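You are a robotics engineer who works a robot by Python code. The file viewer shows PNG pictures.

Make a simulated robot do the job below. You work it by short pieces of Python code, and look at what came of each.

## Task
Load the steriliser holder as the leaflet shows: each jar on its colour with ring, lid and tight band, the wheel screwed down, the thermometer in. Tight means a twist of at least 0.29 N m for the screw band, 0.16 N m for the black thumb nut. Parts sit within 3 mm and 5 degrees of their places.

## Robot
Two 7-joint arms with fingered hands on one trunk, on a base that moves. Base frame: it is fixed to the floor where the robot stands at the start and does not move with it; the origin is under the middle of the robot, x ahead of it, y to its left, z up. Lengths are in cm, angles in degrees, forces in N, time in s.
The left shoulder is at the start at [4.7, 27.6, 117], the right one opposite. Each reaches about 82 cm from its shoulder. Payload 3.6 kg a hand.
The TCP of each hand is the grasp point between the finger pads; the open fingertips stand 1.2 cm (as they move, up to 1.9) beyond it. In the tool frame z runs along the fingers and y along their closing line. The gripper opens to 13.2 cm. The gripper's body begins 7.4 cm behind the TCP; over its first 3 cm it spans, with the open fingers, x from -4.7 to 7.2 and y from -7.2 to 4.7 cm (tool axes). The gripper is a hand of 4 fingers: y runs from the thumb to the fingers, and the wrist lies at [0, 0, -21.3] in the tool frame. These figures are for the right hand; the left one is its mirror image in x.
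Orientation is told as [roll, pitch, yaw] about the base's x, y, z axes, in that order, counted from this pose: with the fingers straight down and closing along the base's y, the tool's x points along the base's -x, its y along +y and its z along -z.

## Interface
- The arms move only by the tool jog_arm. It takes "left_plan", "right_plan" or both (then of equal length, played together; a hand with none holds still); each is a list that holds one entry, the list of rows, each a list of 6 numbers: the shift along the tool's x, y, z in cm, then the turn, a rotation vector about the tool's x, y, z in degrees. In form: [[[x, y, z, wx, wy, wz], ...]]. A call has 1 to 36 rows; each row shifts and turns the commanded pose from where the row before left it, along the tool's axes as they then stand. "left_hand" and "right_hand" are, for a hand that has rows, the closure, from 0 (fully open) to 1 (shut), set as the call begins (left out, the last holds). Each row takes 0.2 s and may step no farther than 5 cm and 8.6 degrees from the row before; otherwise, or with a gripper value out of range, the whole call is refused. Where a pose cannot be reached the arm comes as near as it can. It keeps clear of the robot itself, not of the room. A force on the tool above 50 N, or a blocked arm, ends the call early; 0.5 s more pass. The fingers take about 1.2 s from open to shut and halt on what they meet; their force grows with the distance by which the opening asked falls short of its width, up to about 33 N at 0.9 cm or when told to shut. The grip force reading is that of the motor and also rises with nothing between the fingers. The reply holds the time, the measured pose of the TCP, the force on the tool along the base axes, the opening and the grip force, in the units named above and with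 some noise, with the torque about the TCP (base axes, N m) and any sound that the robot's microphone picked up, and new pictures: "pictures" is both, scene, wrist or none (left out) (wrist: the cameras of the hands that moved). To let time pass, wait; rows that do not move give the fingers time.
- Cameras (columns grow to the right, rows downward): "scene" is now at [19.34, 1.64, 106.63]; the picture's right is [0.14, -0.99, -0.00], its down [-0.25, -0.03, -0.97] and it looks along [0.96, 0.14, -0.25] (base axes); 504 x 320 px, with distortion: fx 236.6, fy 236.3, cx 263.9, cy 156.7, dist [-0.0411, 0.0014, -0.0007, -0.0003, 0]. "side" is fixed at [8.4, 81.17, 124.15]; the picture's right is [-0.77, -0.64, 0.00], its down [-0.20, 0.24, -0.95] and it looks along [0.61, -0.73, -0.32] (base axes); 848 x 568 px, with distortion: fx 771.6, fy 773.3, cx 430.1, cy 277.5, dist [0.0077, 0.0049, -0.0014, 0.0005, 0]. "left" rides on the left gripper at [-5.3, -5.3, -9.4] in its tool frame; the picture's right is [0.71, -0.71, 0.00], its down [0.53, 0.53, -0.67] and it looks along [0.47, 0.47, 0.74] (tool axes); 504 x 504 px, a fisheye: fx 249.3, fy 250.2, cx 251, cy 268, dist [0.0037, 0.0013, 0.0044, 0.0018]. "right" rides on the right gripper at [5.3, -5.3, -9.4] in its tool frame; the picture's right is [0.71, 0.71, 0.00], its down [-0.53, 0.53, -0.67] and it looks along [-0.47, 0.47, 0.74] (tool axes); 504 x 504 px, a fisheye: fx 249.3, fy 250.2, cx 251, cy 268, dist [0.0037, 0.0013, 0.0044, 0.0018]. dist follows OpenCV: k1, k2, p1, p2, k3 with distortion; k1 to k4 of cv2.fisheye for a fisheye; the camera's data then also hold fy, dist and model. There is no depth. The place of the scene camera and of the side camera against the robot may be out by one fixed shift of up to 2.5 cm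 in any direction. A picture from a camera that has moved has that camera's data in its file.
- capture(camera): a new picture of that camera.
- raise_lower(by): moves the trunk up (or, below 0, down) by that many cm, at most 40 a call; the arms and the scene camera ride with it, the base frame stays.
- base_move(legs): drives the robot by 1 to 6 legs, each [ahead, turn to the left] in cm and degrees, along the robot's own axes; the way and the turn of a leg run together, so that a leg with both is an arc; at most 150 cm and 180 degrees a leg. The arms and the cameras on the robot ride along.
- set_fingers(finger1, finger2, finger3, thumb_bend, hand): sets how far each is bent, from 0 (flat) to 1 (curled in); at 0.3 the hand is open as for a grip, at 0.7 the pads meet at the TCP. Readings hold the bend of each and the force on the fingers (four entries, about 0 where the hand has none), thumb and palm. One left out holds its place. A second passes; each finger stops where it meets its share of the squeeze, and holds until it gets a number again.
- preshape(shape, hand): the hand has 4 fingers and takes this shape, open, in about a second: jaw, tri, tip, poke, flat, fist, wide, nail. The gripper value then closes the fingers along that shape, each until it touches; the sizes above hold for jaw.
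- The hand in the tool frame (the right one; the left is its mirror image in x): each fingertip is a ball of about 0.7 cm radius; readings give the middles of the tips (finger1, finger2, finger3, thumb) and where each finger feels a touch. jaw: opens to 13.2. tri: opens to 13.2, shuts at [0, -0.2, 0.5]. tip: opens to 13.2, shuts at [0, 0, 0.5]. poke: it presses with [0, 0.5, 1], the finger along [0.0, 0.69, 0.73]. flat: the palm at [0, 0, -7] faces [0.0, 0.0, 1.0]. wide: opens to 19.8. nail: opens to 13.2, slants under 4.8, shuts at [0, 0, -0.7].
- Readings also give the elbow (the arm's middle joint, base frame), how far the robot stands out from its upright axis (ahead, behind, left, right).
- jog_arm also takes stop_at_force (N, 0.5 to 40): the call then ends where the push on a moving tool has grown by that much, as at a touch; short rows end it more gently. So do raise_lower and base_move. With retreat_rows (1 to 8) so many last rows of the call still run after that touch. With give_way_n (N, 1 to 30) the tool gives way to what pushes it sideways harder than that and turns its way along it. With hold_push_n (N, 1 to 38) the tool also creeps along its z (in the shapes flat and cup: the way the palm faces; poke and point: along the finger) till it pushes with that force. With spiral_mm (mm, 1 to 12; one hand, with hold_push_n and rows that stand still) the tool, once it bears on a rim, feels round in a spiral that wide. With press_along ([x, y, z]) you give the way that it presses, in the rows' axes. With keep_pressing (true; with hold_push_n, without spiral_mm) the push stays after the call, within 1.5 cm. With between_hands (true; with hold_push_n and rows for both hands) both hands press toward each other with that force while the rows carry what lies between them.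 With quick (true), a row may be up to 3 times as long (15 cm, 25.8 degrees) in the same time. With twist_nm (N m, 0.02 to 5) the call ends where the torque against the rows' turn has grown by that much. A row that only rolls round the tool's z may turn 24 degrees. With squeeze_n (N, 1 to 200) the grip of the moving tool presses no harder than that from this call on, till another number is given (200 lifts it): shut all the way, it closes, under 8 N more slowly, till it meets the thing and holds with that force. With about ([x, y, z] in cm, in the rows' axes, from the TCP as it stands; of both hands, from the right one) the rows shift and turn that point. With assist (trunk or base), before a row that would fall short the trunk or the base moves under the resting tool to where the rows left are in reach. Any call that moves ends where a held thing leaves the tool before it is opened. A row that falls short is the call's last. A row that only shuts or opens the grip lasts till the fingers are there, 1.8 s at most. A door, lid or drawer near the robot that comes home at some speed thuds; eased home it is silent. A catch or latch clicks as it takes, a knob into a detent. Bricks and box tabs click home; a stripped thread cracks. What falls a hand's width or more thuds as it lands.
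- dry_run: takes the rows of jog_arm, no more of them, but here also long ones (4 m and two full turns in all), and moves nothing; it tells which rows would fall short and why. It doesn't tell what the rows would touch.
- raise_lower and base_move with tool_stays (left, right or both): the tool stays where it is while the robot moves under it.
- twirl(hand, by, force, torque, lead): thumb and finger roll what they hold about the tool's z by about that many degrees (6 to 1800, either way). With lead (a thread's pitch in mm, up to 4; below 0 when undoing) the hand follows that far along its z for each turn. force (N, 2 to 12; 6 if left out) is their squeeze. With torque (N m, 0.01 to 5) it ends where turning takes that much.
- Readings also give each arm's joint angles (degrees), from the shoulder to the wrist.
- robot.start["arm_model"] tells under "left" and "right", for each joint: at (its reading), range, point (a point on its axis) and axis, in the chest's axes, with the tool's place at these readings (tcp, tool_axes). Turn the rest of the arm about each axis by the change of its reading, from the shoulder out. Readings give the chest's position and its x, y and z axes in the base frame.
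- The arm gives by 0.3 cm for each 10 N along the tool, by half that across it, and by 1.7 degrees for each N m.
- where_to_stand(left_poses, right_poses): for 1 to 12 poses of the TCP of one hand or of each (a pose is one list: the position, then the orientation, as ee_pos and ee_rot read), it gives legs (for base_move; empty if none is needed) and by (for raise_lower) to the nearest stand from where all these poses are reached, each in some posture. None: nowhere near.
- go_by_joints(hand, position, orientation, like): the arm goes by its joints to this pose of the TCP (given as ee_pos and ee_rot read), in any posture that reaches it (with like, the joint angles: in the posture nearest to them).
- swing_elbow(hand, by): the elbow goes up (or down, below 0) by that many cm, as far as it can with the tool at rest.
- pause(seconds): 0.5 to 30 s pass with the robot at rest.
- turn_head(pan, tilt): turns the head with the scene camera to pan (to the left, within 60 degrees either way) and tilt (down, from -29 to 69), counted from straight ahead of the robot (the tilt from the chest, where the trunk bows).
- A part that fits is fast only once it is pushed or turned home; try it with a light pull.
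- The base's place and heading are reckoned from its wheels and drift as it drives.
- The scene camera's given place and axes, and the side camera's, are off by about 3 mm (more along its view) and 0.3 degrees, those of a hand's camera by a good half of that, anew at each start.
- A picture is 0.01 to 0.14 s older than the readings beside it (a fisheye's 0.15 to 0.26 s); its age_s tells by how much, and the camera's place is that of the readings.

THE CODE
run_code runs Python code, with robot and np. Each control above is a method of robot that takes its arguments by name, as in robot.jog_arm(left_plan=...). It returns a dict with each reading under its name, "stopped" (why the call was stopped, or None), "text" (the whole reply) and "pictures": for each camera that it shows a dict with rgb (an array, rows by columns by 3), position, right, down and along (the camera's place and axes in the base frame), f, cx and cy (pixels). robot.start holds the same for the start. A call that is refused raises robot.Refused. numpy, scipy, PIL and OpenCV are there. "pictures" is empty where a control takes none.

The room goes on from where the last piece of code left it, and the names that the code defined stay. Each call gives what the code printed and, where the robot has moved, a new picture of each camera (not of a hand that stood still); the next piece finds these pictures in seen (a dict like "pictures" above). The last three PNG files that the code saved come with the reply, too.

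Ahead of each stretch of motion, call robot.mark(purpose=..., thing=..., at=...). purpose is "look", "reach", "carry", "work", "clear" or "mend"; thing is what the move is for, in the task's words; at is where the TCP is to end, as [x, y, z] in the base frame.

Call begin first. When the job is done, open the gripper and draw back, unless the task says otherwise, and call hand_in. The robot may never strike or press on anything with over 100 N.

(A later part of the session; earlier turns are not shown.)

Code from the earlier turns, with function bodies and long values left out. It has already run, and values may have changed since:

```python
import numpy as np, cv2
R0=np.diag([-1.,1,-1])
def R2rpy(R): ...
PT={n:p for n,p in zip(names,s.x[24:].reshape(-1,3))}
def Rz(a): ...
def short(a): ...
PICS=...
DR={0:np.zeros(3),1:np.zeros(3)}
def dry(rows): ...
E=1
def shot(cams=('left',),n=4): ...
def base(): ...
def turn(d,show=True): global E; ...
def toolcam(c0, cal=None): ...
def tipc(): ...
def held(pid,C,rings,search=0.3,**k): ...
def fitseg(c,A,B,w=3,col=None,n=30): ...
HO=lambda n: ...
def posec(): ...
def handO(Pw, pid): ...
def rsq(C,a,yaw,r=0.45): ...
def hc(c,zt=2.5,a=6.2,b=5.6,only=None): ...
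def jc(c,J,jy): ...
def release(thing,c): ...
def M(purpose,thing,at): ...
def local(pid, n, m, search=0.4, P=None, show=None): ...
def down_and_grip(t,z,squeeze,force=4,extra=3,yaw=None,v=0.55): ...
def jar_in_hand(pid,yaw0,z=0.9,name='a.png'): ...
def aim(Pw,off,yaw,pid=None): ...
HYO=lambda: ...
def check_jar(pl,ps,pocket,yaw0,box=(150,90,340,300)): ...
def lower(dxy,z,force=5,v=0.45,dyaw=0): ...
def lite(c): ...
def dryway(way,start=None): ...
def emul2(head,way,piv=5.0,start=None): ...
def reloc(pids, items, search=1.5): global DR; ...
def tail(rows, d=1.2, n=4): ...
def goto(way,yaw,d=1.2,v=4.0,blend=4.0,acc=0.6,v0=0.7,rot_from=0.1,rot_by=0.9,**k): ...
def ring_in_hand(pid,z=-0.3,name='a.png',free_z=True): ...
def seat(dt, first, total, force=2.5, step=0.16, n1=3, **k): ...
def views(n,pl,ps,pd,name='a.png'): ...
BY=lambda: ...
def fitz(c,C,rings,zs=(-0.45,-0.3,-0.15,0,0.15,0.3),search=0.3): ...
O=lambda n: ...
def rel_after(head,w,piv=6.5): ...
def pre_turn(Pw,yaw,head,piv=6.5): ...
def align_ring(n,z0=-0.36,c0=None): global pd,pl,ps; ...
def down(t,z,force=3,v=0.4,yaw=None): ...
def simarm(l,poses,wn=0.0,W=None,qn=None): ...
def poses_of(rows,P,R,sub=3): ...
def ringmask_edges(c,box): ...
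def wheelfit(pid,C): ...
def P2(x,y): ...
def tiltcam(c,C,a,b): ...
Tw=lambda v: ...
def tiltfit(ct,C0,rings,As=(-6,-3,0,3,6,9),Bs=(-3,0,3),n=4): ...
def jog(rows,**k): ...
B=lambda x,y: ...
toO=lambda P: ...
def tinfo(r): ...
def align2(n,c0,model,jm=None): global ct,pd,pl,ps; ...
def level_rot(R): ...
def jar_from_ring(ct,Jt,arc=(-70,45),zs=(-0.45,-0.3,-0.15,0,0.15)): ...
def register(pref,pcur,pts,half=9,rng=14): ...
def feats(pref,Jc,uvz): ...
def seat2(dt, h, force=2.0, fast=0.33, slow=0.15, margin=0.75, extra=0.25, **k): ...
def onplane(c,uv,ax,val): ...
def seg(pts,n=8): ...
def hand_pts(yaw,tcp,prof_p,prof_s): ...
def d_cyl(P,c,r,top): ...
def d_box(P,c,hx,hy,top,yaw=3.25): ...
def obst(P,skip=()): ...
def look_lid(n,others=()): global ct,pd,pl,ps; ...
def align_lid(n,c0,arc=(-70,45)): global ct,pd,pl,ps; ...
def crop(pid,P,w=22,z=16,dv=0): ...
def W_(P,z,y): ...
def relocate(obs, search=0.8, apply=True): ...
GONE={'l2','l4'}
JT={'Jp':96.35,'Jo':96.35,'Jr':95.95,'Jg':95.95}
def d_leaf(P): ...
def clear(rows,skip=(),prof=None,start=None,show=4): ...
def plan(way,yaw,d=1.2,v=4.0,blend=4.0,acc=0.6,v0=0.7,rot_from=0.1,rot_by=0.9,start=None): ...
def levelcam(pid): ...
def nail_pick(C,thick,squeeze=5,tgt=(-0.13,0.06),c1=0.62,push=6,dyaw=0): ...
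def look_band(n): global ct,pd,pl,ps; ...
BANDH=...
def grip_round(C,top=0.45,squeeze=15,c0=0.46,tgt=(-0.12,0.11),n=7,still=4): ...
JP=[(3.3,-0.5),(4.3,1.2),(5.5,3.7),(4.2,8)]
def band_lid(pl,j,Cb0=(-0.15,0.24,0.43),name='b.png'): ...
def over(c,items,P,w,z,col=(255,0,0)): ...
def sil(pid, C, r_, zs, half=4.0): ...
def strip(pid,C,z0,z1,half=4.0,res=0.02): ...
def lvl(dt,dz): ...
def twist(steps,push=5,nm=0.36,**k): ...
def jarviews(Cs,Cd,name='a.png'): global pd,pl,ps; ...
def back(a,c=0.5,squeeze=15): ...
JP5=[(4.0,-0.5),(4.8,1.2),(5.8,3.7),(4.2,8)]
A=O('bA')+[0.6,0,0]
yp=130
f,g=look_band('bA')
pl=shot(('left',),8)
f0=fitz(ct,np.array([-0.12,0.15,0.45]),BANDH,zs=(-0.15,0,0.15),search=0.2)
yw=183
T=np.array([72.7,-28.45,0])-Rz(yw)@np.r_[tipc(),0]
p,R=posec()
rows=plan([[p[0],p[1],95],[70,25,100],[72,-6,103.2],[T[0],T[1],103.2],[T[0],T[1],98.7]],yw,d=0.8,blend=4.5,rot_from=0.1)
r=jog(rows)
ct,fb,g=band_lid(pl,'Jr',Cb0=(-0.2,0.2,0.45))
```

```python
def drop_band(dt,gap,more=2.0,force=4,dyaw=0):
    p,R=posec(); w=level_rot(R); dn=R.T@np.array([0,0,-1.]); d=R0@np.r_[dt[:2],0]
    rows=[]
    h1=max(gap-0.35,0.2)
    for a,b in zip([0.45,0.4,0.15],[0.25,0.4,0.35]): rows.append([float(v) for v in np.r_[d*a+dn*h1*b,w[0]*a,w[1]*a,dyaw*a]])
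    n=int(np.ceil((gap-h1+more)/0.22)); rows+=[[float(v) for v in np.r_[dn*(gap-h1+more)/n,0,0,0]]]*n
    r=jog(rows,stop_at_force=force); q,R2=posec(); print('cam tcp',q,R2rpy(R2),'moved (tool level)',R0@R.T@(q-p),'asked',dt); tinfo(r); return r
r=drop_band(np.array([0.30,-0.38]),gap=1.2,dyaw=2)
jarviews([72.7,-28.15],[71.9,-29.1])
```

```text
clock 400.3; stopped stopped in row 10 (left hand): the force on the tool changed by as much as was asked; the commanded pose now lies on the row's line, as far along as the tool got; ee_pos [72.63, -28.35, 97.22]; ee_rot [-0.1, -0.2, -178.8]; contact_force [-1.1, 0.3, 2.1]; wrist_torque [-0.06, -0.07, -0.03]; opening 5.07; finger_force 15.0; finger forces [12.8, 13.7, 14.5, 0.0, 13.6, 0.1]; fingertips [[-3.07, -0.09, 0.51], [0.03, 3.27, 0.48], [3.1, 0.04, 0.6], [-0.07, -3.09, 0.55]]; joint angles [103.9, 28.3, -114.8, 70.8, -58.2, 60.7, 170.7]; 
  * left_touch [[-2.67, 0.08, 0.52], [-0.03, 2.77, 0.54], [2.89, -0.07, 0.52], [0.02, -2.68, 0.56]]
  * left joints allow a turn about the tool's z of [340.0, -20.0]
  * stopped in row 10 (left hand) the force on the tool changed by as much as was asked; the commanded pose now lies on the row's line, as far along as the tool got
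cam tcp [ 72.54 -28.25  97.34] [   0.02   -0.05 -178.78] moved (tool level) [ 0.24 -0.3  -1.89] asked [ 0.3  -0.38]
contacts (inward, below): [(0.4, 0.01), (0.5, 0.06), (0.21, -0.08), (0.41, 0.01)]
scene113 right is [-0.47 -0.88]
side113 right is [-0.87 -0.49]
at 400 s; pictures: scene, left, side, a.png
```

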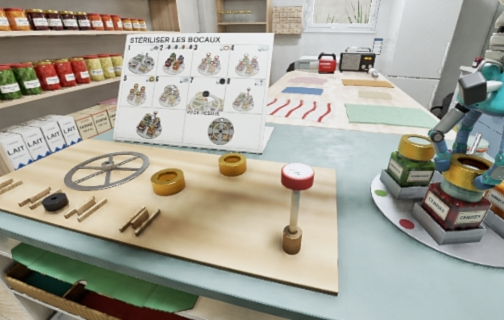

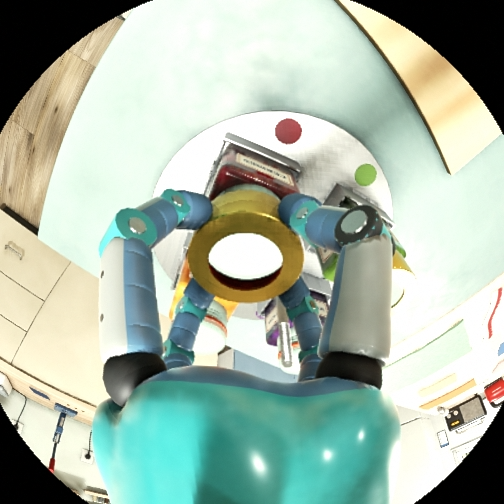

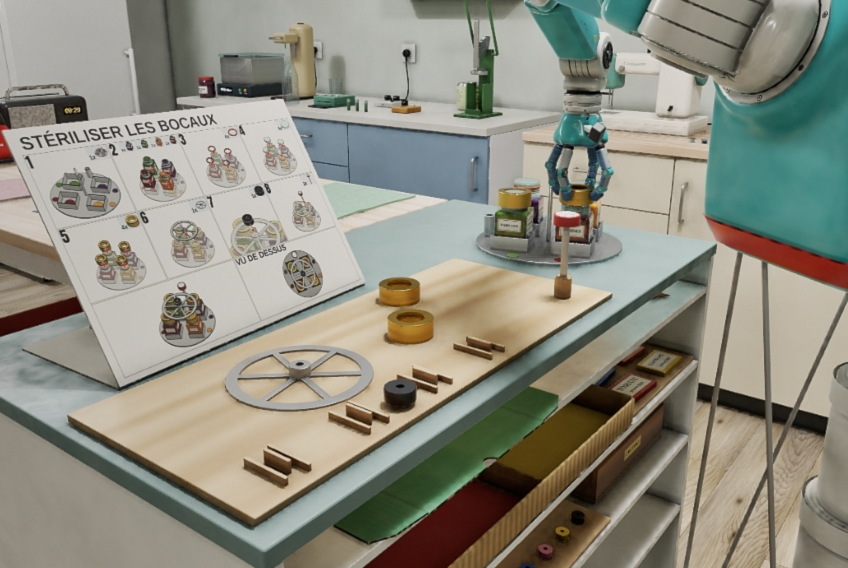

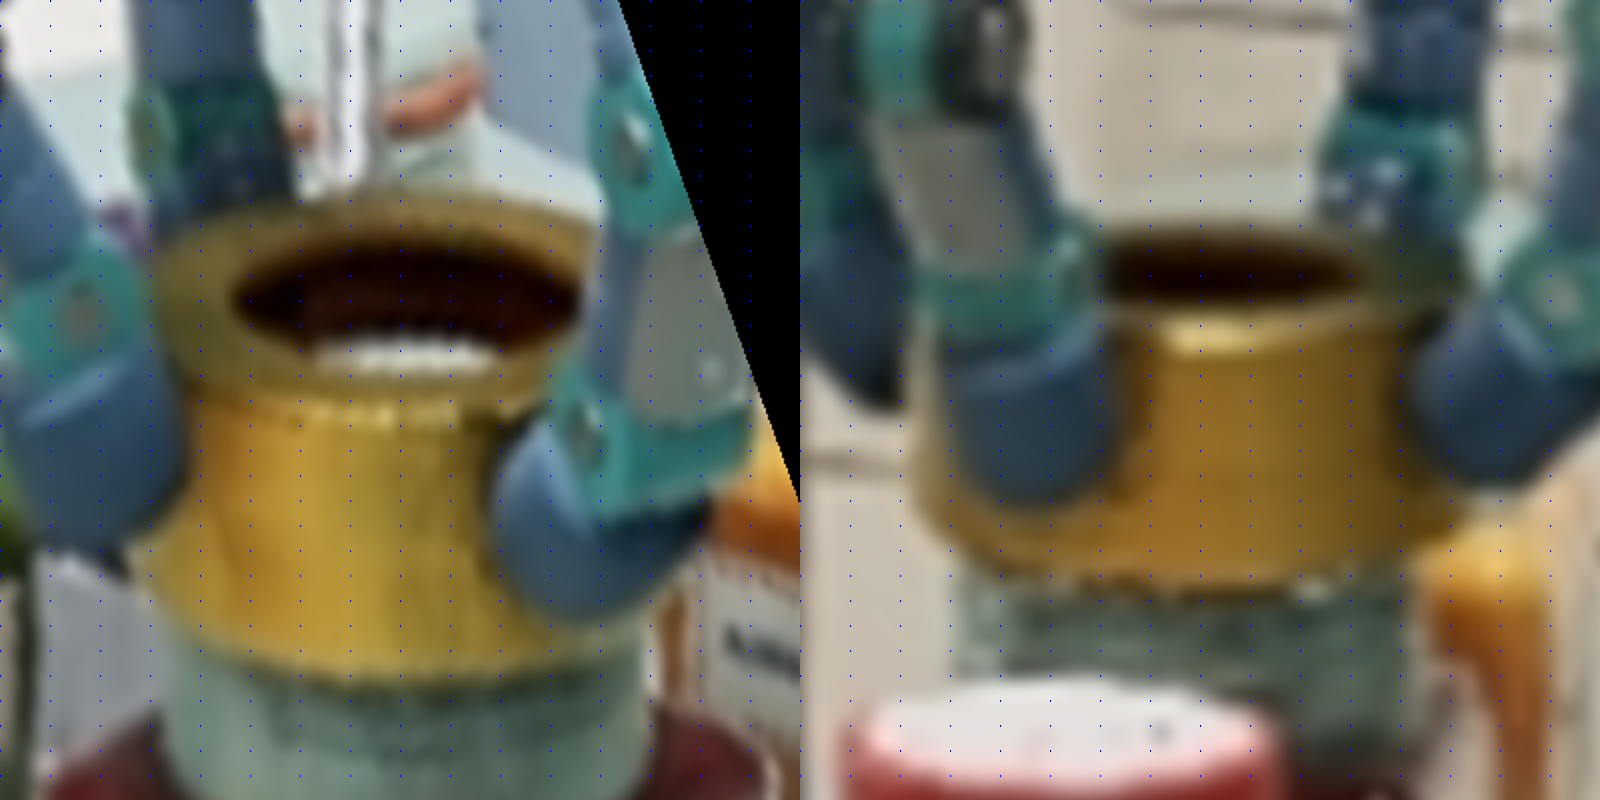

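```python
M('work','screw band',[72.6,-28.35,95.7])
r=twist([5,10]+[14]*22+[8,4],push=6,nm=0.40)
jarviews([72.7,-28.15],[71.9,-29.1])
```

```text
clock 406.0; stopped None; ee_pos [72.52, -28.35, 95.98]; ee_rot [0.0, 0.0, -154.1]; contact_force [0.8, -0.5, 5.7]; wrist_torque [0.01, 0.03, 0.03]; opening 5.08; finger_force 15.4; finger forces [13.4, 14.4, 14.5, 0.0, 14.4, 0.0]; fingertips [[-3.07, -0.09, 0.51], [0.03, 3.27, 0.48], [3.2, 0.0, 0.54], [-0.07, -3.09, 0.55]]; joint angles [87.4, 30.8, -87.3, 70.5, -84.0, 76.5, -158.5]; 
  * left_touch [[-2.65, -0.01, 0.59], [0.06, 2.79, 0.45], [2.81, 0.0, 0.49], [0.0, -2.62, 0.51]]
  * left joints allow a turn about the tool's z of [10.0, -350.0]
contacts (inward, below): [(0.42, 0.08), (0.48, -0.03), (0.39, -0.05), (0.47, -0.04)]
cam tcp [ 72.47 -28.15  96.09] [  -0.16   -0.03 -154.19]
scene114 right is [-0.47 -0.88]
side114 right is [-0.87 -0.49]
at 406 s; pictures: scene, left, side, a.png
```

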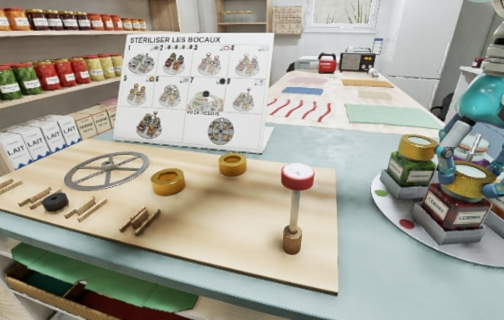

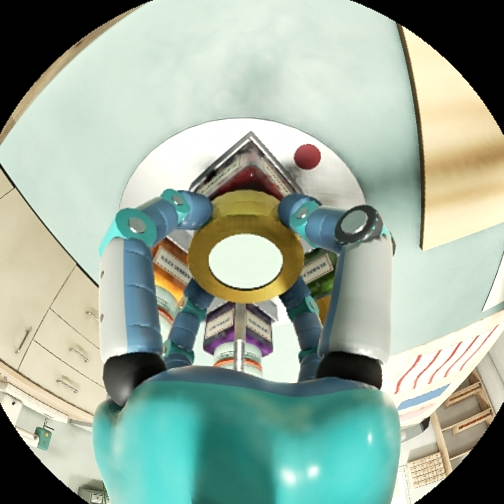

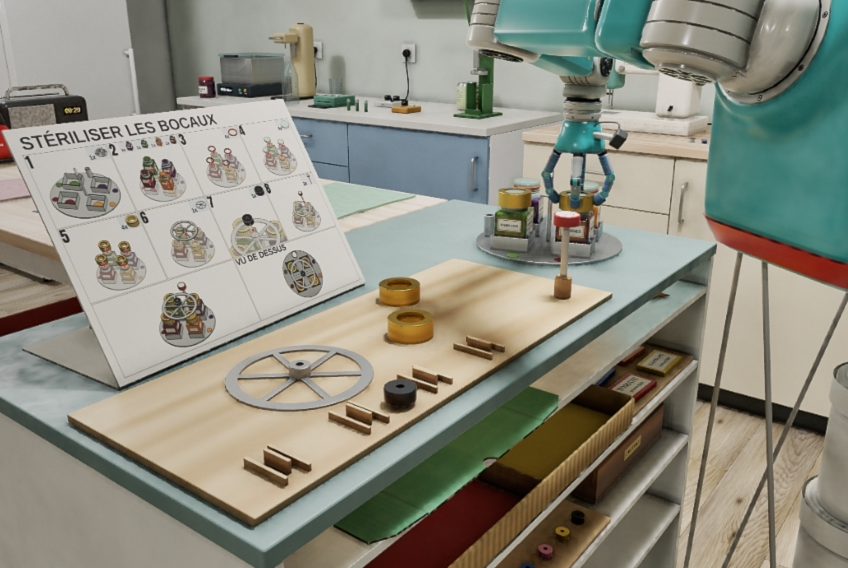

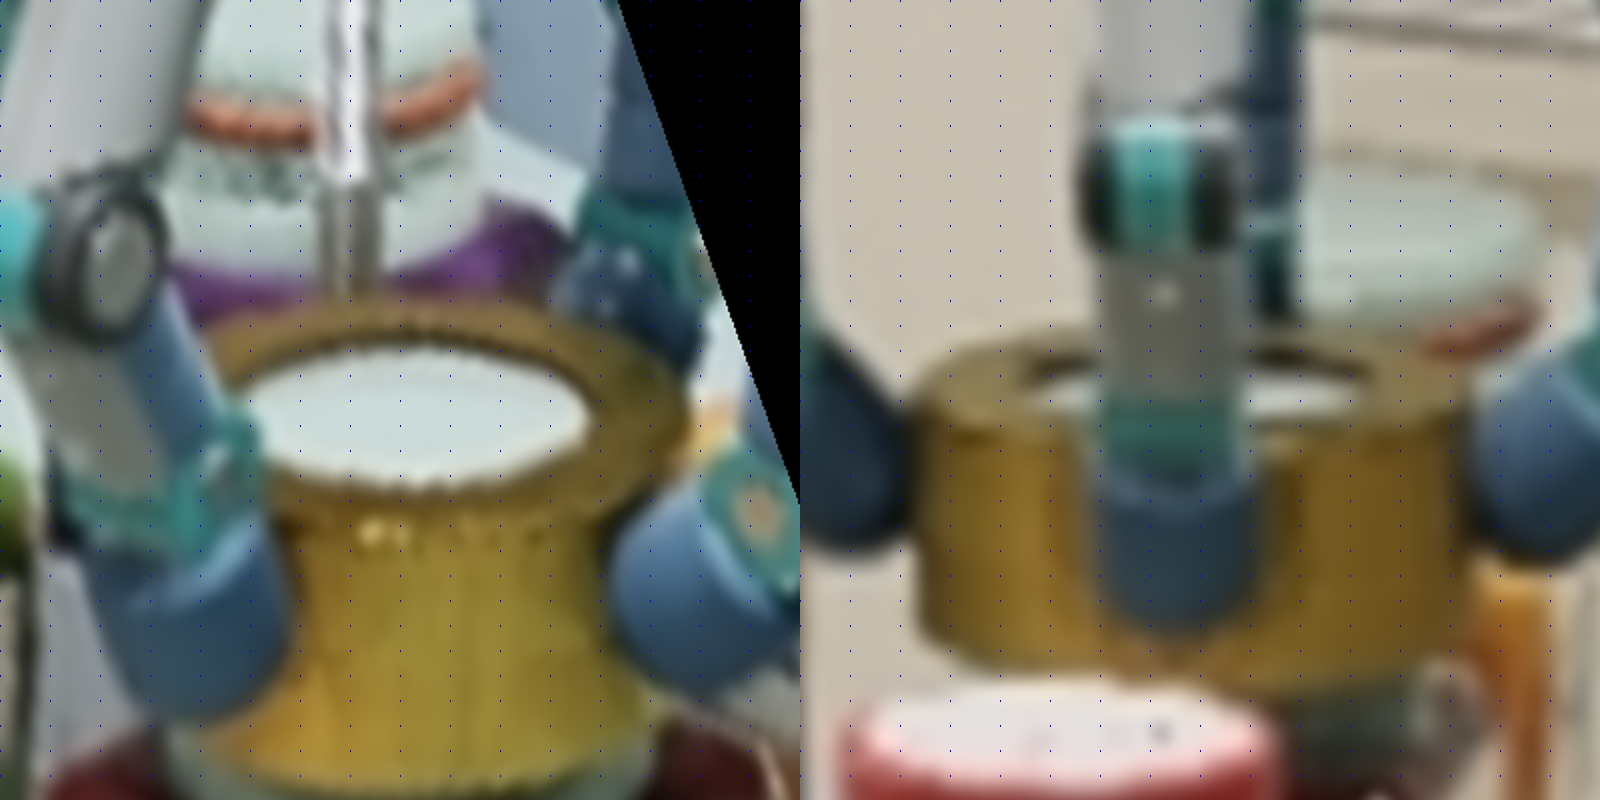

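```python
r=back(260)
r=twist([5,10]+[14]*8+[10,8]+[5.5]*21,push=4,nm=0.42)
jarviews([72.7,-28.15],[71.9,-29.1])
```

```text
opened 407.9 6.54 [0.1, 0.0, 0.0, 0.0, 0.1, 0.1] [-0.2, 0.5, 0.5]
back 410.7 [72.52, -28.23, 95.75] [0.5, -0.1, 106.3] [0.0, 0.0, 0.0, 0.0, 0.0, 0.0] [0.9, 0.0, 0.5]
clock 411.8; stopped None; ee_pos [72.52, -28.26, 95.71]; ee_rot [0.4, -0.2, 106.0]; contact_force [-0.5, -1.0, 0.4]; wrist_torque [0.0, 0.0, 0.05]; opening 5.32; finger_force 15.0; finger forces [6.1, 6.6, 6.8, 0.0, 7.0, 0.0]; fingertips [[-3.08, 0.0, 0.54], [0.02, 3.15, 0.58], [3.44, 0.0, 0.49], [0.02, -3.22, 0.38]]; joint angles [93.3, 30.5, -98.6, 70.5, -74.5, 69.2, 100.2]; 
  * left_mean force [0.27, 0.1, 0.13]
  * left_touch [[-2.56, -0.07, 0.42], [0.06, 2.75, 0.45], [2.97, 0.13, 0.43], [0.12, -2.87, 0.49]]
  * right_mean force [-0.08, 0.0, -0.09]
  * left joints allow a turn about the tool's z of [270.0, -90.0]
contacts (inward, below): [(0.52, -0.12), (0.4, -0.13), (0.47, -0.06), (0.35, 0.11)]
clock 417.0; stopped stopped in row 23 (left hand): the torque grew by the amount asked; the commanded pose is now the measured one; ee_pos [72.7, -28.45, 95.43]; ee_rot [-0.1, 0.1, -91.7]; contact_force [1.4, -0.2, -0.2]; wrist_torque [-0.02, -0.04, 0.23]; opening 5.26; finger_force 14.8; finger forces [13.4, 13.6, 13.6, 0.0, 13.9, 0.1]; fingertips [[-2.99, 0.05, 0.43], [0.02, 3.15, 0.58], [3.44, 0.0, 0.49], [-0.06, -3.16, 0.45]]; joint angles [87.0, 29.9, -87.7, 69.1, -84.1, 76.1, -96.6]; 
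  * left_touch [[-2.69, -0.15, 0.35], [0.0, 2.76, 0.43], [2.99, 0.07, 0.48], [0.09, -2.83, 0.45]]
  * left joints allow a turn about the tool's z of [70.0, -270.0]
  * stopped in row 23 (left hand) the torque grew by the amount asked; the commanded pose is now the measured one
contacts (inward, below): [(0.3, -0.08), (0.39, -0.15), (0.45, -0.01), (0.33, 0.0)]
cam tcp [ 72.62 -28.58  95.53] [ -0.06   0.31 -91.69]
scene115 right is [-0.47 -0.88]
side115 right is [-0.87 -0.49]
at 417 s; pictures: scene, left, side, a.png
```

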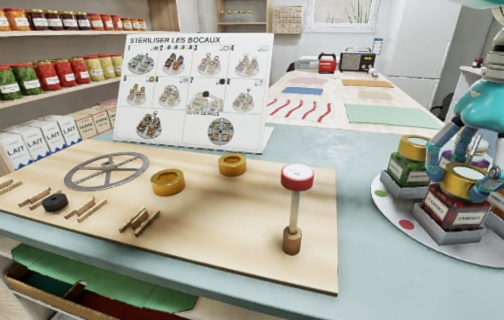

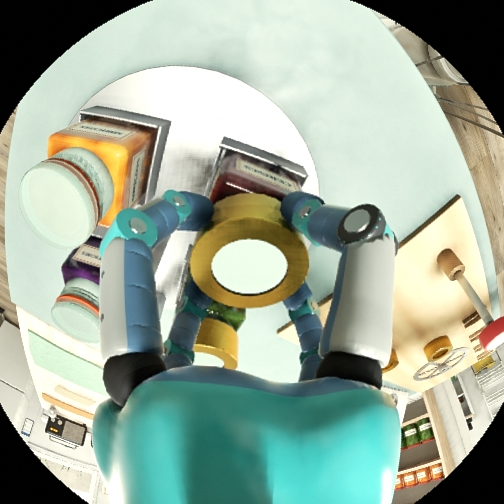

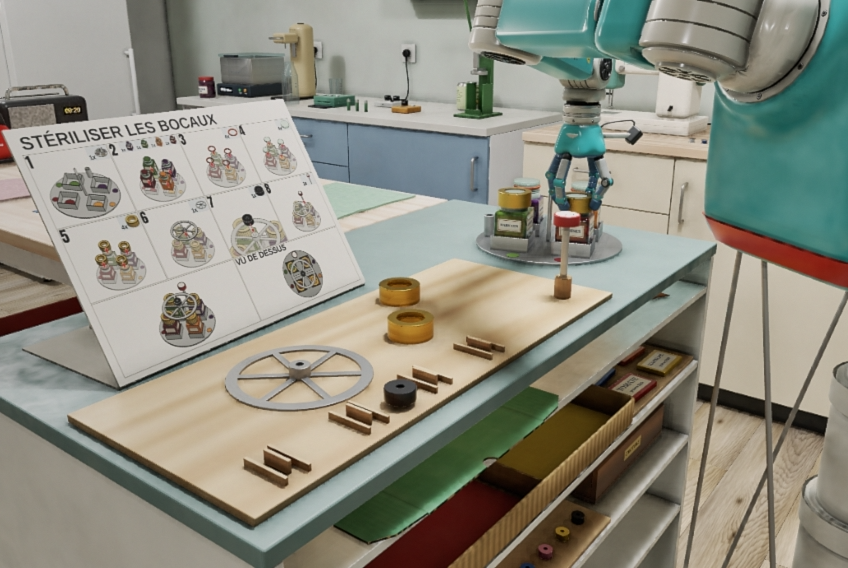

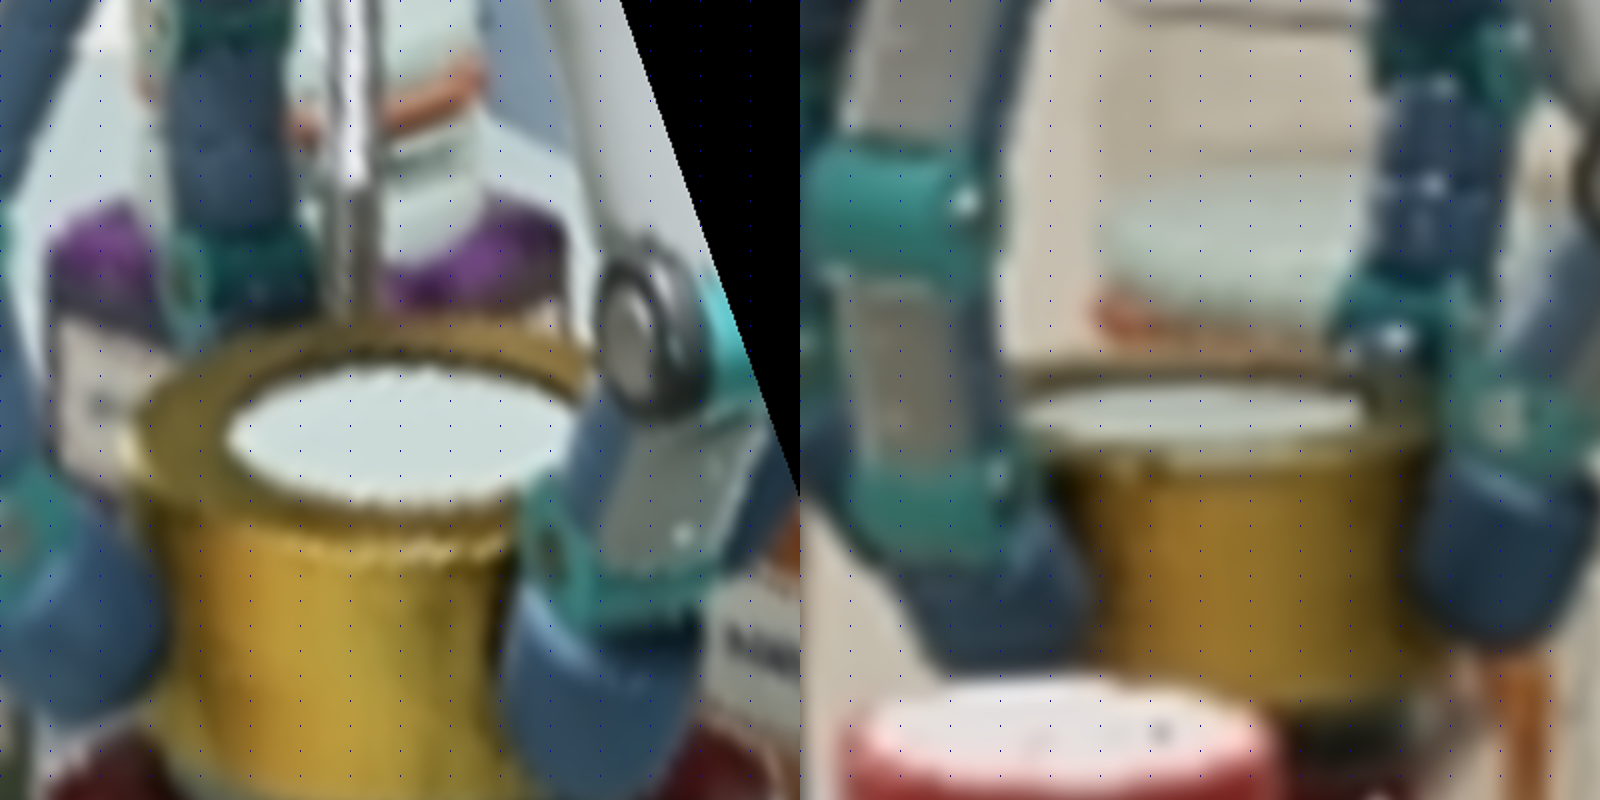

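```python
JT['Jr']=96.6
B=O('bB'); C=O('bC'); Jo=O('Jo')+[0,-0.35,0]; Jp=O('Jp')+[0,-0.35,0]; print(B,C,Jo,Jp)
p,R=posec()
pre=[[p[0],p[1],102,-92],[70,-5,102,-10],[B[0],B[1],97,70],[B[0],B[1],88.85,70],[B[0],B[1],97,70],[72,0,103,100]]
print(short(dryway(pre)))
def tw(J,y,z=96.2): return [[J[0],J[1],103,y],[J[0],J[1],z,y],[J[0],J[1],z,y-110],[J[0],J[1],z,y-220],[J[0],J[1],z-0.6,y-330],[J[0],J[1],z-0.6,y-200],[J[0],J[1],z-0.6,y-70],[J[0],J[1],z-0.8,y-170],[J[0],J[1],z-0.8,y-270],[J[0],J[1],102,y-270]]
for h in [-40,-44,-48,-52]:
    b=base(); pv=b[:2]+6.5*np.array([np.cos(np.radians(b[2])),np.sin(np.radians(b[2]))]); d=h-b[2]; Bv=np.r_[pv,0]
    tr=lambda ws:[list(Rz(-d)@(np.array(w[:3],float)-Bv)+Bv)+[w[3]-d] for w in ws]
    for y in [150,165]:
        a=short(dryway([pre[0],[74,-15,103,0],[74,-10,103,90]]+tr(tw(Jo,y))))
        c=short(dryway([pre[0],[74,-15,103,0],[74,-10,103,90]]+tr(tw(Jp,y))))
        print(h,y,'orange',a,'| purple',c)
    print(h,'bC',short(dryway([pre[0]]+tr([[76,-10,102,-30],[C[0],C[1],97,50],[C[0],C[1],88.85,50],[C[0],C[1],100,50],[Jp[0],Jp[1],103,150]]))),
      'bB',short(dryway([pre[0]]+tr([[76,-10,102,-30],[B[0],B[1],97,50],[B[0],B[1],88.85,50],[B[0],B[1],100,50],[Jo[0],Jo[1],103,150]]))))
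```

```text
[68.05 17.13 89.34] [77.8   8.91 89.36] [ 76.72 -38.06  95.93] [ 86.25 -34.08  95.93]
ok
-40 150 orange row 8, 9 joint 7 at its e 0.1 | purple row 4, 5, 6, 7, 8, 9, 10, 11, 12, 13 the arm is stret 0.6
-40 165 orange row 8 joint 7 at its e 0.1 | purple row 4, 5, 6, 7, 8, 9, 10, 11, 12, 13 the arm is stret 0.6
-40 bC row 6 the arm is stret 0.5 bB ok
-44 150 orange row 8, 9 joint 7 at its e 0.1 | purple row 8, 9 joint 7 at its e 0.4
-44 165 orange ok | purple row 8, 9 joint 7 at its e 0.2
-44 bC ok bB ok
-48 150 orange row 8 joint 7 at its e 0.1 | purple row 8, 9 joint 7 at its e 0.2
-48 165 orange ok | purple row 8, 9 joint 7 at its e 0.1
-48 bC ok bB ok
-52 150 orange row 8 joint 7 at its e 0.0 | purple row 8, 9 joint 7 at its e 0.2
-52 165 orange ok | purple row 8 joint 7 at its e 0.1
-52 bC ok bB ok
at 417 s; pictures: scene, side
```

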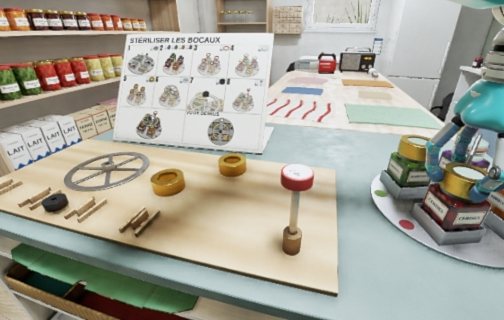

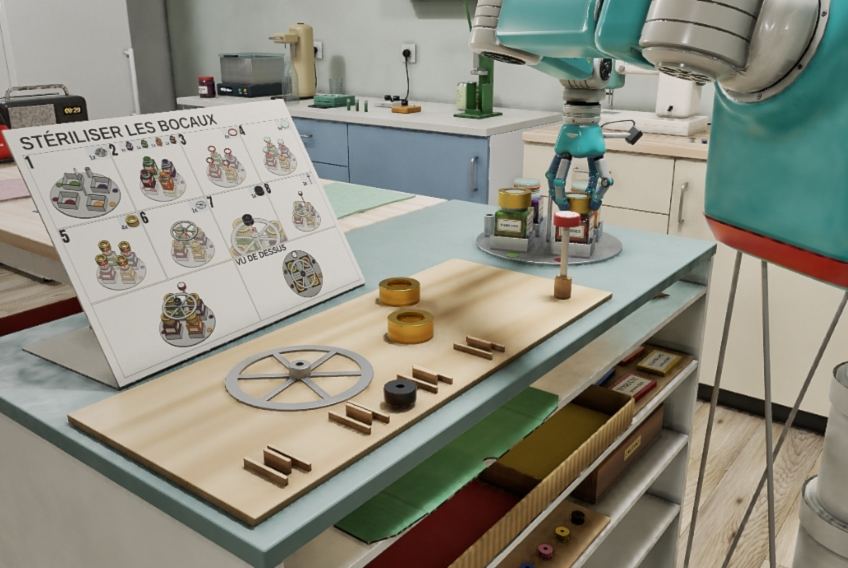

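```python
Hb=O('hub'); N=O('nut'); Th=O('therm'); Tu=O('tube')+[0,-0.3,0]; Ro=O('rod')+[0,-0.3,0]; print(Hb,N,Th,Tu,Ro)
def trf(h):
    b=base(); pv=b[:2]+6.5*np.array([np.cos(np.radians(b[2])),np.sin(np.radians(b[2]))]); d=h-b[2]; Bv=np.r_[pv,0]
    return lambda ws:[list(Rz(-d)@(np.array(w[:3],float)-Bv)+Bv)+[w[3]-d] for w in ws]
st=[pre[0],[74,-15,103,0]]
for h in [-43,-46,-49,-52,-55]:
    tr=trf(h)
    print(h,'wheel',short(dryway(st+tr([[72,10,102,40],[Hb[0],Hb[1],95,40],[Hb[0],Hb[1],88,40],[Hb[0],Hb[1],97,40],[76,0,103,40],[Ro[0],Ro[1],103,40],[Ro[0],Ro[1],97.4,40]]))),
     '| nut',short(dryway(st+tr([[72,10,102,40],[N[0],N[1],95,60],[N[0],N[1],88,60],[N[0],N[1],95,60],[72,10,100,100],[Ro[0],Ro[1],103,165],[Ro[0],Ro[1],100,165]]))),
     '| therm',short(dryway(st+tr([[70,-8,103,40],[Th[0],Th[1],102,40],[Th[0],Th[1],98.3,40],[Th[0],Th[1],102,40],[70,-8,103,40]]))),
     '| tube',short(dryway(st+tr([[80,-8,103,40],[Tu[0]+1,Tu[1]+5,104,40],[Tu[0],Tu[1],104,40],[Tu[0],Tu[1],99,40]]))))
```

```text
[69.22 33.68 88.5 ] [56.81 30.88 88.87] [61.53 -7.27 98.87] [ 89.34 -27.03  90.63] [ 79.4  -31.19  99.65]
-43 wheel ok | nut ok | therm ok | tube ok
-46 wheel ok | nut ok | therm row 4, 5, 6 joint 4 at its e 2.9 | tube ok
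-49 wheel ok | nut ok | therm row 4, 5, 6 joint 3, 4 at it 3.8 | tube ok
-52 wheel ok | nut ok | therm row 4, 5, 6, 7 joint 4 at its e 6.2 | tube ok
-55 wheel ok | nut ok | therm row 4, 5, 6 joint 4 at its e 3.8 | tube ok
at 417 s; pictures: scene, side
```

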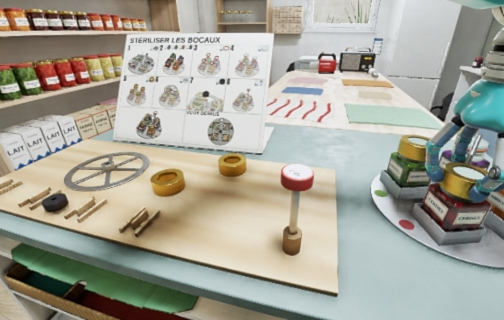

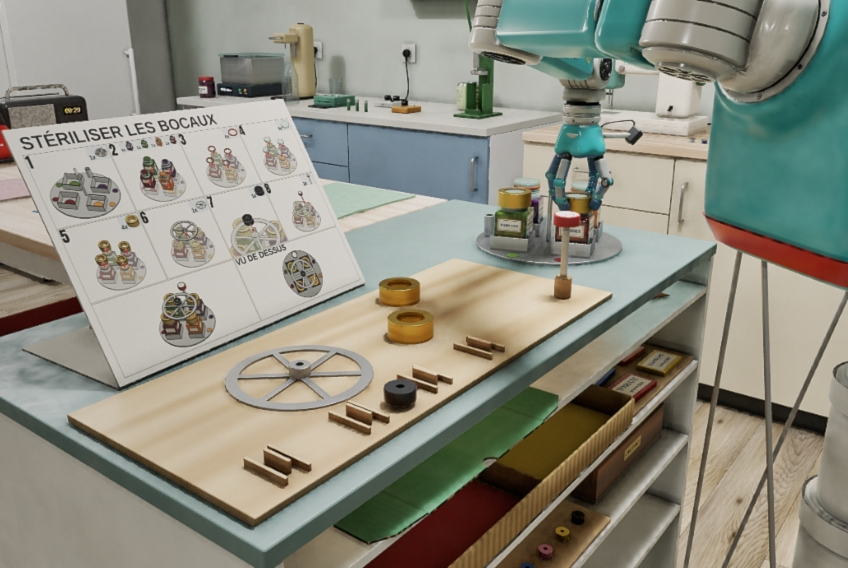

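```python
for h in [-41.5,-42.5,-43.5,-44.5]:
    tr=trf(h)
    print(h,'purple',short(dryway([pre[0],[74,-15,103,0],[74,-10,103,90]]+tr(tw(Jp,180)))),
     '| therm',short(dryway(st+tr([[70,-8,103,40],[Th[0],Th[1],102.5,40],[Th[0],Th[1],98.3,40],[Th[0],Th[1],102.5,40],[70,-8,103,40]]))),
     '| tube',short(dryway(st+tr([[80,-8,103,40],[Tu[0]+1,Tu[1]+5,103.5,40],[Tu[0],Tu[1],103.5,40],[Tu[0],Tu[1],98.5,40]]))))
```

```text
-41.5 purple row 6, 7, 8, 9, 10, 11, 12 the arm is stret 0.2 | therm ok | tube ok
-42.5 purple row 8, 9 joint 7 at its e 0.2 | therm ok | tube ok
-43.5 purple row 8 joint 7 at its e 0.1 | therm row 4, 6 joint 4 at its e 1.6 | tube ok
-44.5 purple row 8 joint 7 at its e 0.1 | therm row 4, 5, 6 joint 4 at its e 2.0 | tube ok
at 417 s; pictures: scene, side
```

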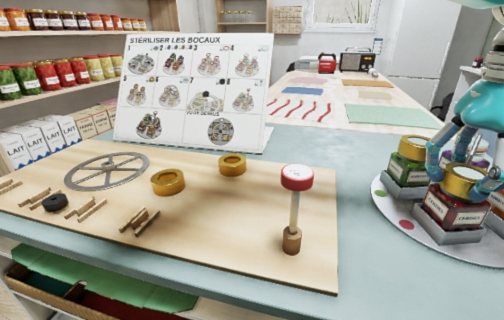

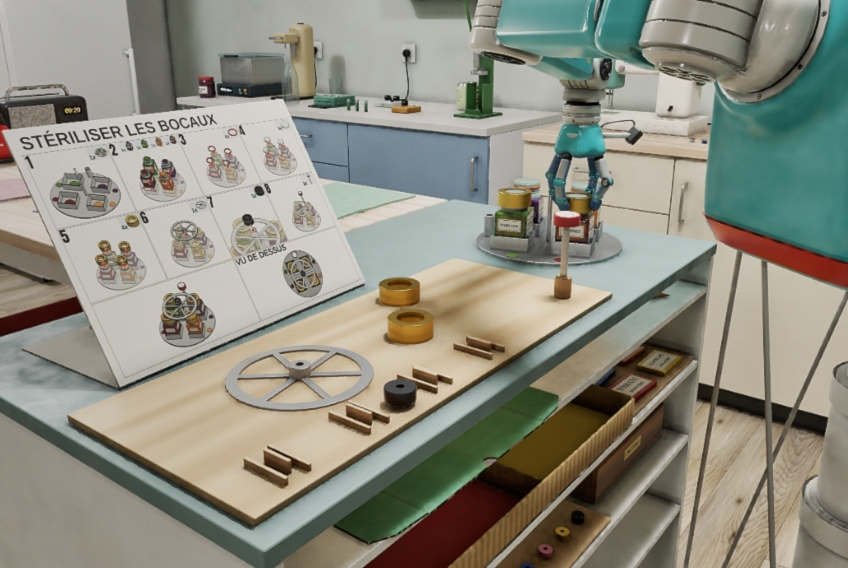

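```python
release('screw band',0.5)
p,R=posec(); yp=65
T=B+[0.35,0,0]-Rz(yp)@np.array([-0.12,0.11,0])
rows=plan([[p[0],p[1],102.3],[72,-10,102.3],[T[0]+0.5,T[1]-4,97.5],[T[0],T[1],95],[T[0],T[1],92.0]],yp,d=0.5,blend=4,rot_from=0.14)
print(len(rows),short(dry(rows)),clear(rows,skip=('Jr',),prof=(JP5,JP5),show=6), np.sum(np.array(rows)[:,5]))
M('reach','screw band',[T[0],T[1],88.85])
r=jog(rows)
f,g=look_band('bB')
```

```text
opened 418.1 6.65 [0.1, 0.0, 0.0, 0.1, 0.0, 0.1] [-0.1, 0.5, -0.9] [[-3.9, -0.05, 0.42], [0.05, 3.87, 0.46], [3.86, -0.02, 0.55], [0.01, -3.83, 0.47]]
36 ok [('rod', (1.06, 0)), ('bB', (1.36, 35)), ('Jo', (2.68, 0)), ('Jg', (2.87, 0)), ('therm', (4.42, 15)), ('r4', (4.61, 35))] -157.15793689495626
clock 425.4; stopped None; ee_pos [68.47, 17.36, 91.93]; ee_rot [-0.1, 0.0, 65.0]; contact_force [0.0, -0.8, -0.2]; wrist_torque [-0.02, 0.01, -0.01]; opening 6.63; finger_force 0.1; finger forces [0.0, 0.1, 0.0, 0.0, 0.0, 0.1]; fingertips [[-3.9, -0.05, 0.42], [0.05, 3.87, 0.46], [3.86, -0.02, 0.55], [0.01, -3.83, 0.47]]; joint angles [66.0, 107.5, -99.7, 126.5, -95.9, 52.5, 37.9]; 
  * left joints allow a turn about the tool's z of [210.0, -130.0]
model [-0.29  0.07 -2.59] fit [-0.26 -0.22 -2.59] 0.93 free z [-0.34 -0.14 -2.77] 0.89
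at 425 s; pictures: scene, left, side, b.png
```

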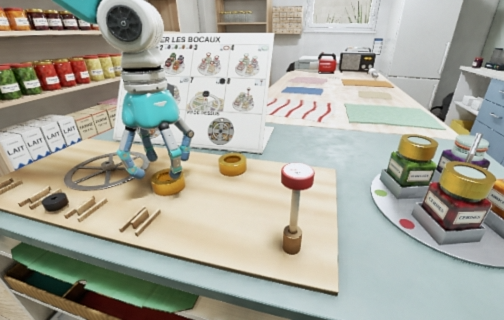

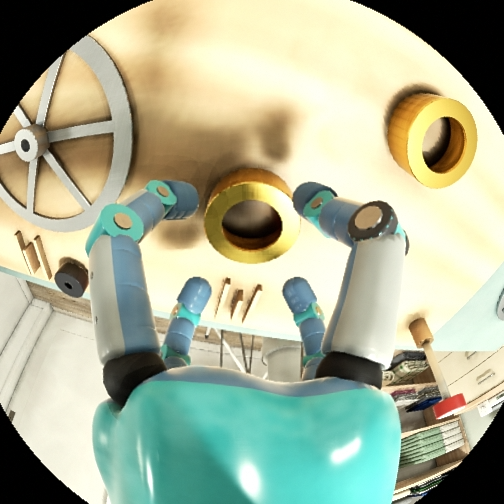

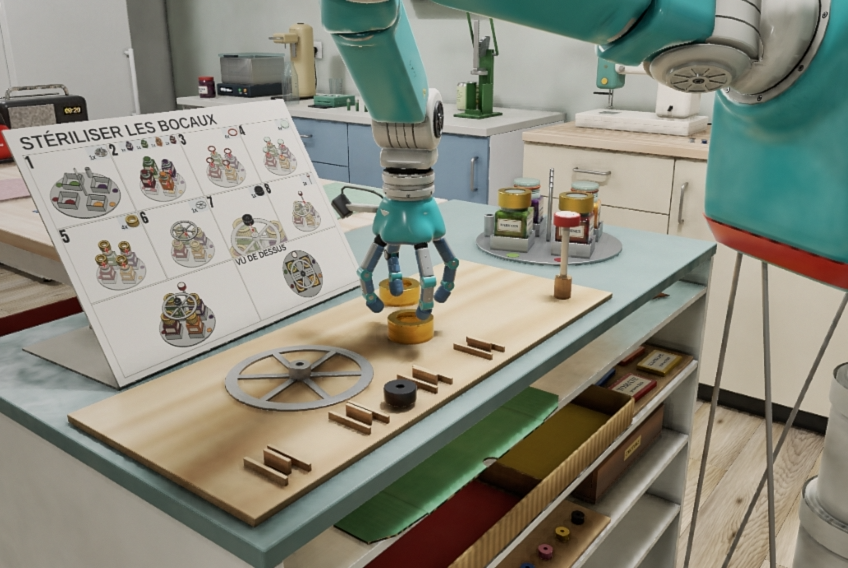

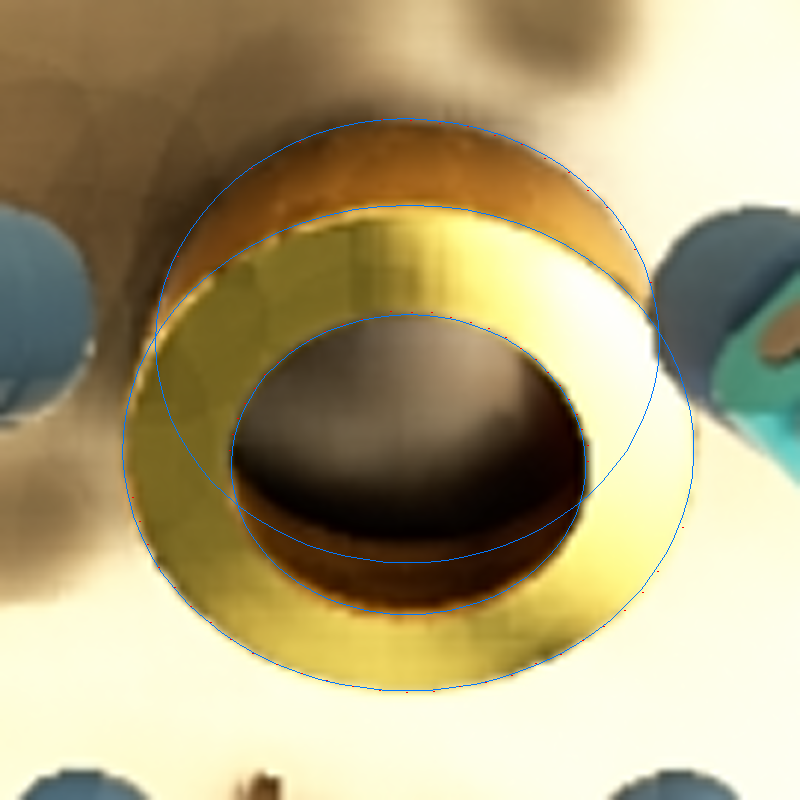

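```python
PW_hover=pl
r=grip_round((f['C']+g['C'])/2,top=0.45,squeeze=15,c0=0.46)
pl=shot(('left',),8); ct=toolcam(PICS[pl][0]); f0=fitz(ct,np.array([-0.12,0.15,0.45]),BANDH,zs=(-0.15,0,0.15),search=0.2); print(f0['C'],f0['inl'],tipc())
p,R=posec(); tr=trf(-47)
for mid in [110,130]:
  for y in [165,175,185]:
    print(mid,y,short(dryway([[p[0],p[1],96,65],[74,0,103,mid]]+tr(tw(Jo,y)))))
```

```text
[68.57 17.08 88.72] 7.15 [0.0, 0.0, 0.0, 0.1, 0.0, 0.1] [0.9, -0.1, 0.5]
clock 428.8; stopped None; ee_pos [68.61, 16.96, 88.7]; ee_rot [0.3, 0.4, 65.0]; contact_force [-0.1, -0.6, 0.8]; wrist_torque [-0.03, 0.0, 0.0]; opening 5.32; finger_force 14.8; finger forces [11.7, 12.4, 11.7, 0.0, 12.1, 0.1]; fingertips [[-3.31, 0.02, 0.38], [0.05, 3.11, 0.37], [3.14, -0.04, 0.44], [-0.02, -3.11, 0.48]]; joint angles [65.8, 102.1, -104.9, 123.0, -99.4, 47.8, 40.6]; 
  * left_mean force [0.13, 0.16, 0.14]
  * left_touch [[-2.94, -0.08, 0.43], [-0.12, 2.86, 0.37], [2.77, 0.07, 0.35], [0.05, -2.75, 0.54]]
  * right_mean force [-0.04, 0.01, 0.29]
  * left joints allow a turn about the tool's z of [210.0, -130.0]
contacts (inward, below): [(0.37, 0.05), (0.25, 0.0), (0.37, -0.09), (0.36, 0.06)]
[-0.14  0.18  0.43] 0.7094972067039106 [0.08 0.  ]
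110 165 ok
110 175 ok
110 185 ok
130 165 ok
130 175 ok
130 185 ok
at 429 s; pictures: scene, left, side
```

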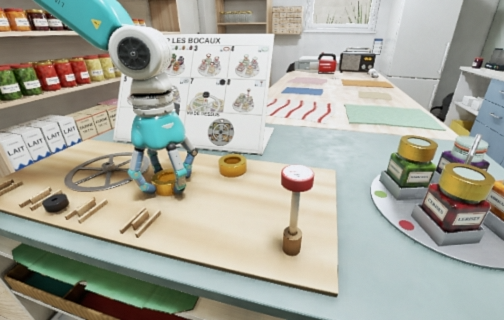

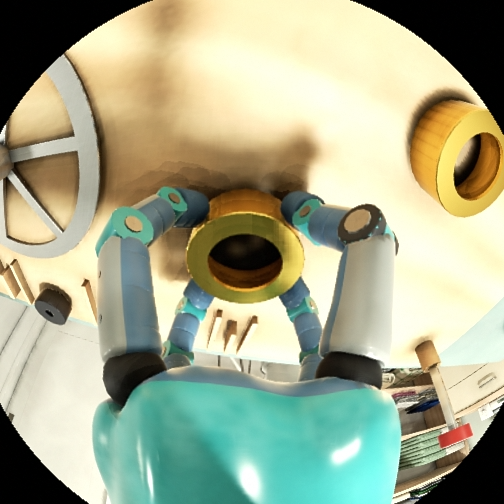

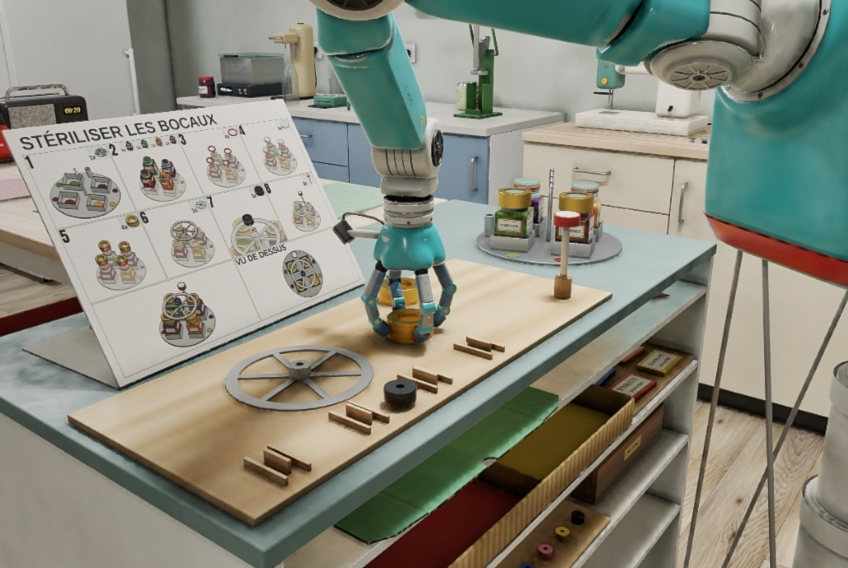

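```python
p,R=posec()
rows=plan([[p[0],p[1],95],[71.5,10,101.5],[75,-3,103.2]],140,d=0,blend=4.5,rot_from=0.12,rot_by=1.0)
print(len(rows),short(dry(rows)),clear(rows,skip=('bB',),prof=(JP,JP),show=4))
M('carry','screw band',[Jo[0],Jo[1],96.3])
r=jog(rows); GONE.add('bB')
r=turn(-17.2)
pl,ps,pd=shot(('left','scene','side'),8)
BT=[(1.76,0,(-85,85),None),(2.85,-0.03,(100,260),None)]
PT['Bg']=np.r_[PT['Jg'][:2],96.5]; PT['Br']=np.r_[PT['Jr'][:2],96.5]; PT['Lo']=np.r_[PT['Jo'][:2],96.3]; PT['Lp']=np.r_[PT['Jp'][:2],96.3]
print(posec(),DR[E])
relocate([(pl,'bC','band'),(pl,'dg','dot'),(pl,'dr','dot'),(pl,'therm','therm'),(pl,'Br',BT),(ps,'bC','band'),(ps,'dg','dot'),(ps,'dr','dot'),(ps,'therm','therm'),(ps,'Br',BT),(ps,'Bg',BT)],apply=False)
```

```text
13 ok [('r4', (3.51, 0)), ('bC', (4.46, 0)), ('wheel', (4.79, 0)), ('r3', (6.25, 0))]
clock 431.9; stopped None; ee_pos [74.9, -3.21, 103.32]; ee_rot [-0.4, 0.5, 140.0]; contact_force [0.1, 0.3, 0.5]; wrist_torque [-0.02, 0.02, 0.0]; opening 5.34; finger_force 15.2; finger forces [12.0, 12.2, 12.0, 0.0, 11.9, 0.0]; fingertips [[-3.19, 0.02, 0.39], [0.05, 3.11, 0.37], [3.11, -0.02, 0.45], [-0.02, -3.11, 0.48]]; joint angles [89.7, 78.6, -91.4, 110.5, -80.2, 75.0, 127.6]; 
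  * left_touch [[-2.92, -0.08, 0.42], [-0.09, 2.73, 0.45], [2.83, 0.06, 0.52], [0.2, -2.89, 0.43]]
  * left joints allow a turn about the tool's z of [300.0, -40.0]
clock 433.6; stopped None; ee_pos [76.16, -17.85, 103.36]; ee_rot [-0.3, 0.3, 123.7]; contact_force [0.3, -0.3, -0.1]; wrist_torque [-0.03, -0.02, -0.02]; opening 5.33; finger_force 15.3; finger forces [12.1, 12.2, 12.1, 0.1, 11.9, 0.0]; fingertips [[-3.19, 0.02, 0.39], [0.05, 3.11, 0.37], [3.11, -0.02, 0.45], [-0.02, -3.11, 0.48]]; joint angles [89.7, 78.4, -91.4, 110.3, -80.1, 75.2, 127.5]; 
  * left_touch [[-2.95, -0.13, 0.49], [-0.17, 2.87, 0.43], [2.79, 0.09, 0.5], [0.11, -2.76, 0.52]]
base [ 21.83 -10.45 -46.1 ]
(array([ 76.13, -17.74, 103.29]), array([[ 0.55, -0.83,  0.01],
       [-0.83, -0.55, -0.  ],
       [ 0.  , -0.  , -1.  ]])) [-0.21  0.29 -1.33]
left118 bC [-0.8 -0.8  0. ] 0.00
left118 dg [0.18 0.15 0.  ] 1.00
left118 dr [-0.35 -0.53  0.  ] 0.45
left118 therm [0.37 0.03 0.  ] 0.54
left118 Br [0.11 0.27 0.  ] 0.58
scene118 bC [0.13 0.04 0.  ] 0.99
scene118 dg [0.06 0.04 0.  ] 1.00
scene118 dr [0.05 0.02 0.  ] 1.00
scene118 therm [ 0.02 -0.09  0.  ] 0.84
scene118 Br [-0.21  0.05  0.  ] 0.95
scene118 Bg [-0.16 -0.04  0.  ] 0.95
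DR [-0.21  0.29 -1.33] -> [-0.26  0.15 -1.23] res [[0.15, 0.11], [0.1, 0.21], [0.04, 0.0], [0.03, -0.0], [0.02, -0.04], [-0.04, -0.16], [-0.22, 0.0], [-0.18, -0.07]]
at 434 s; pictures: scene, right, left, side
```

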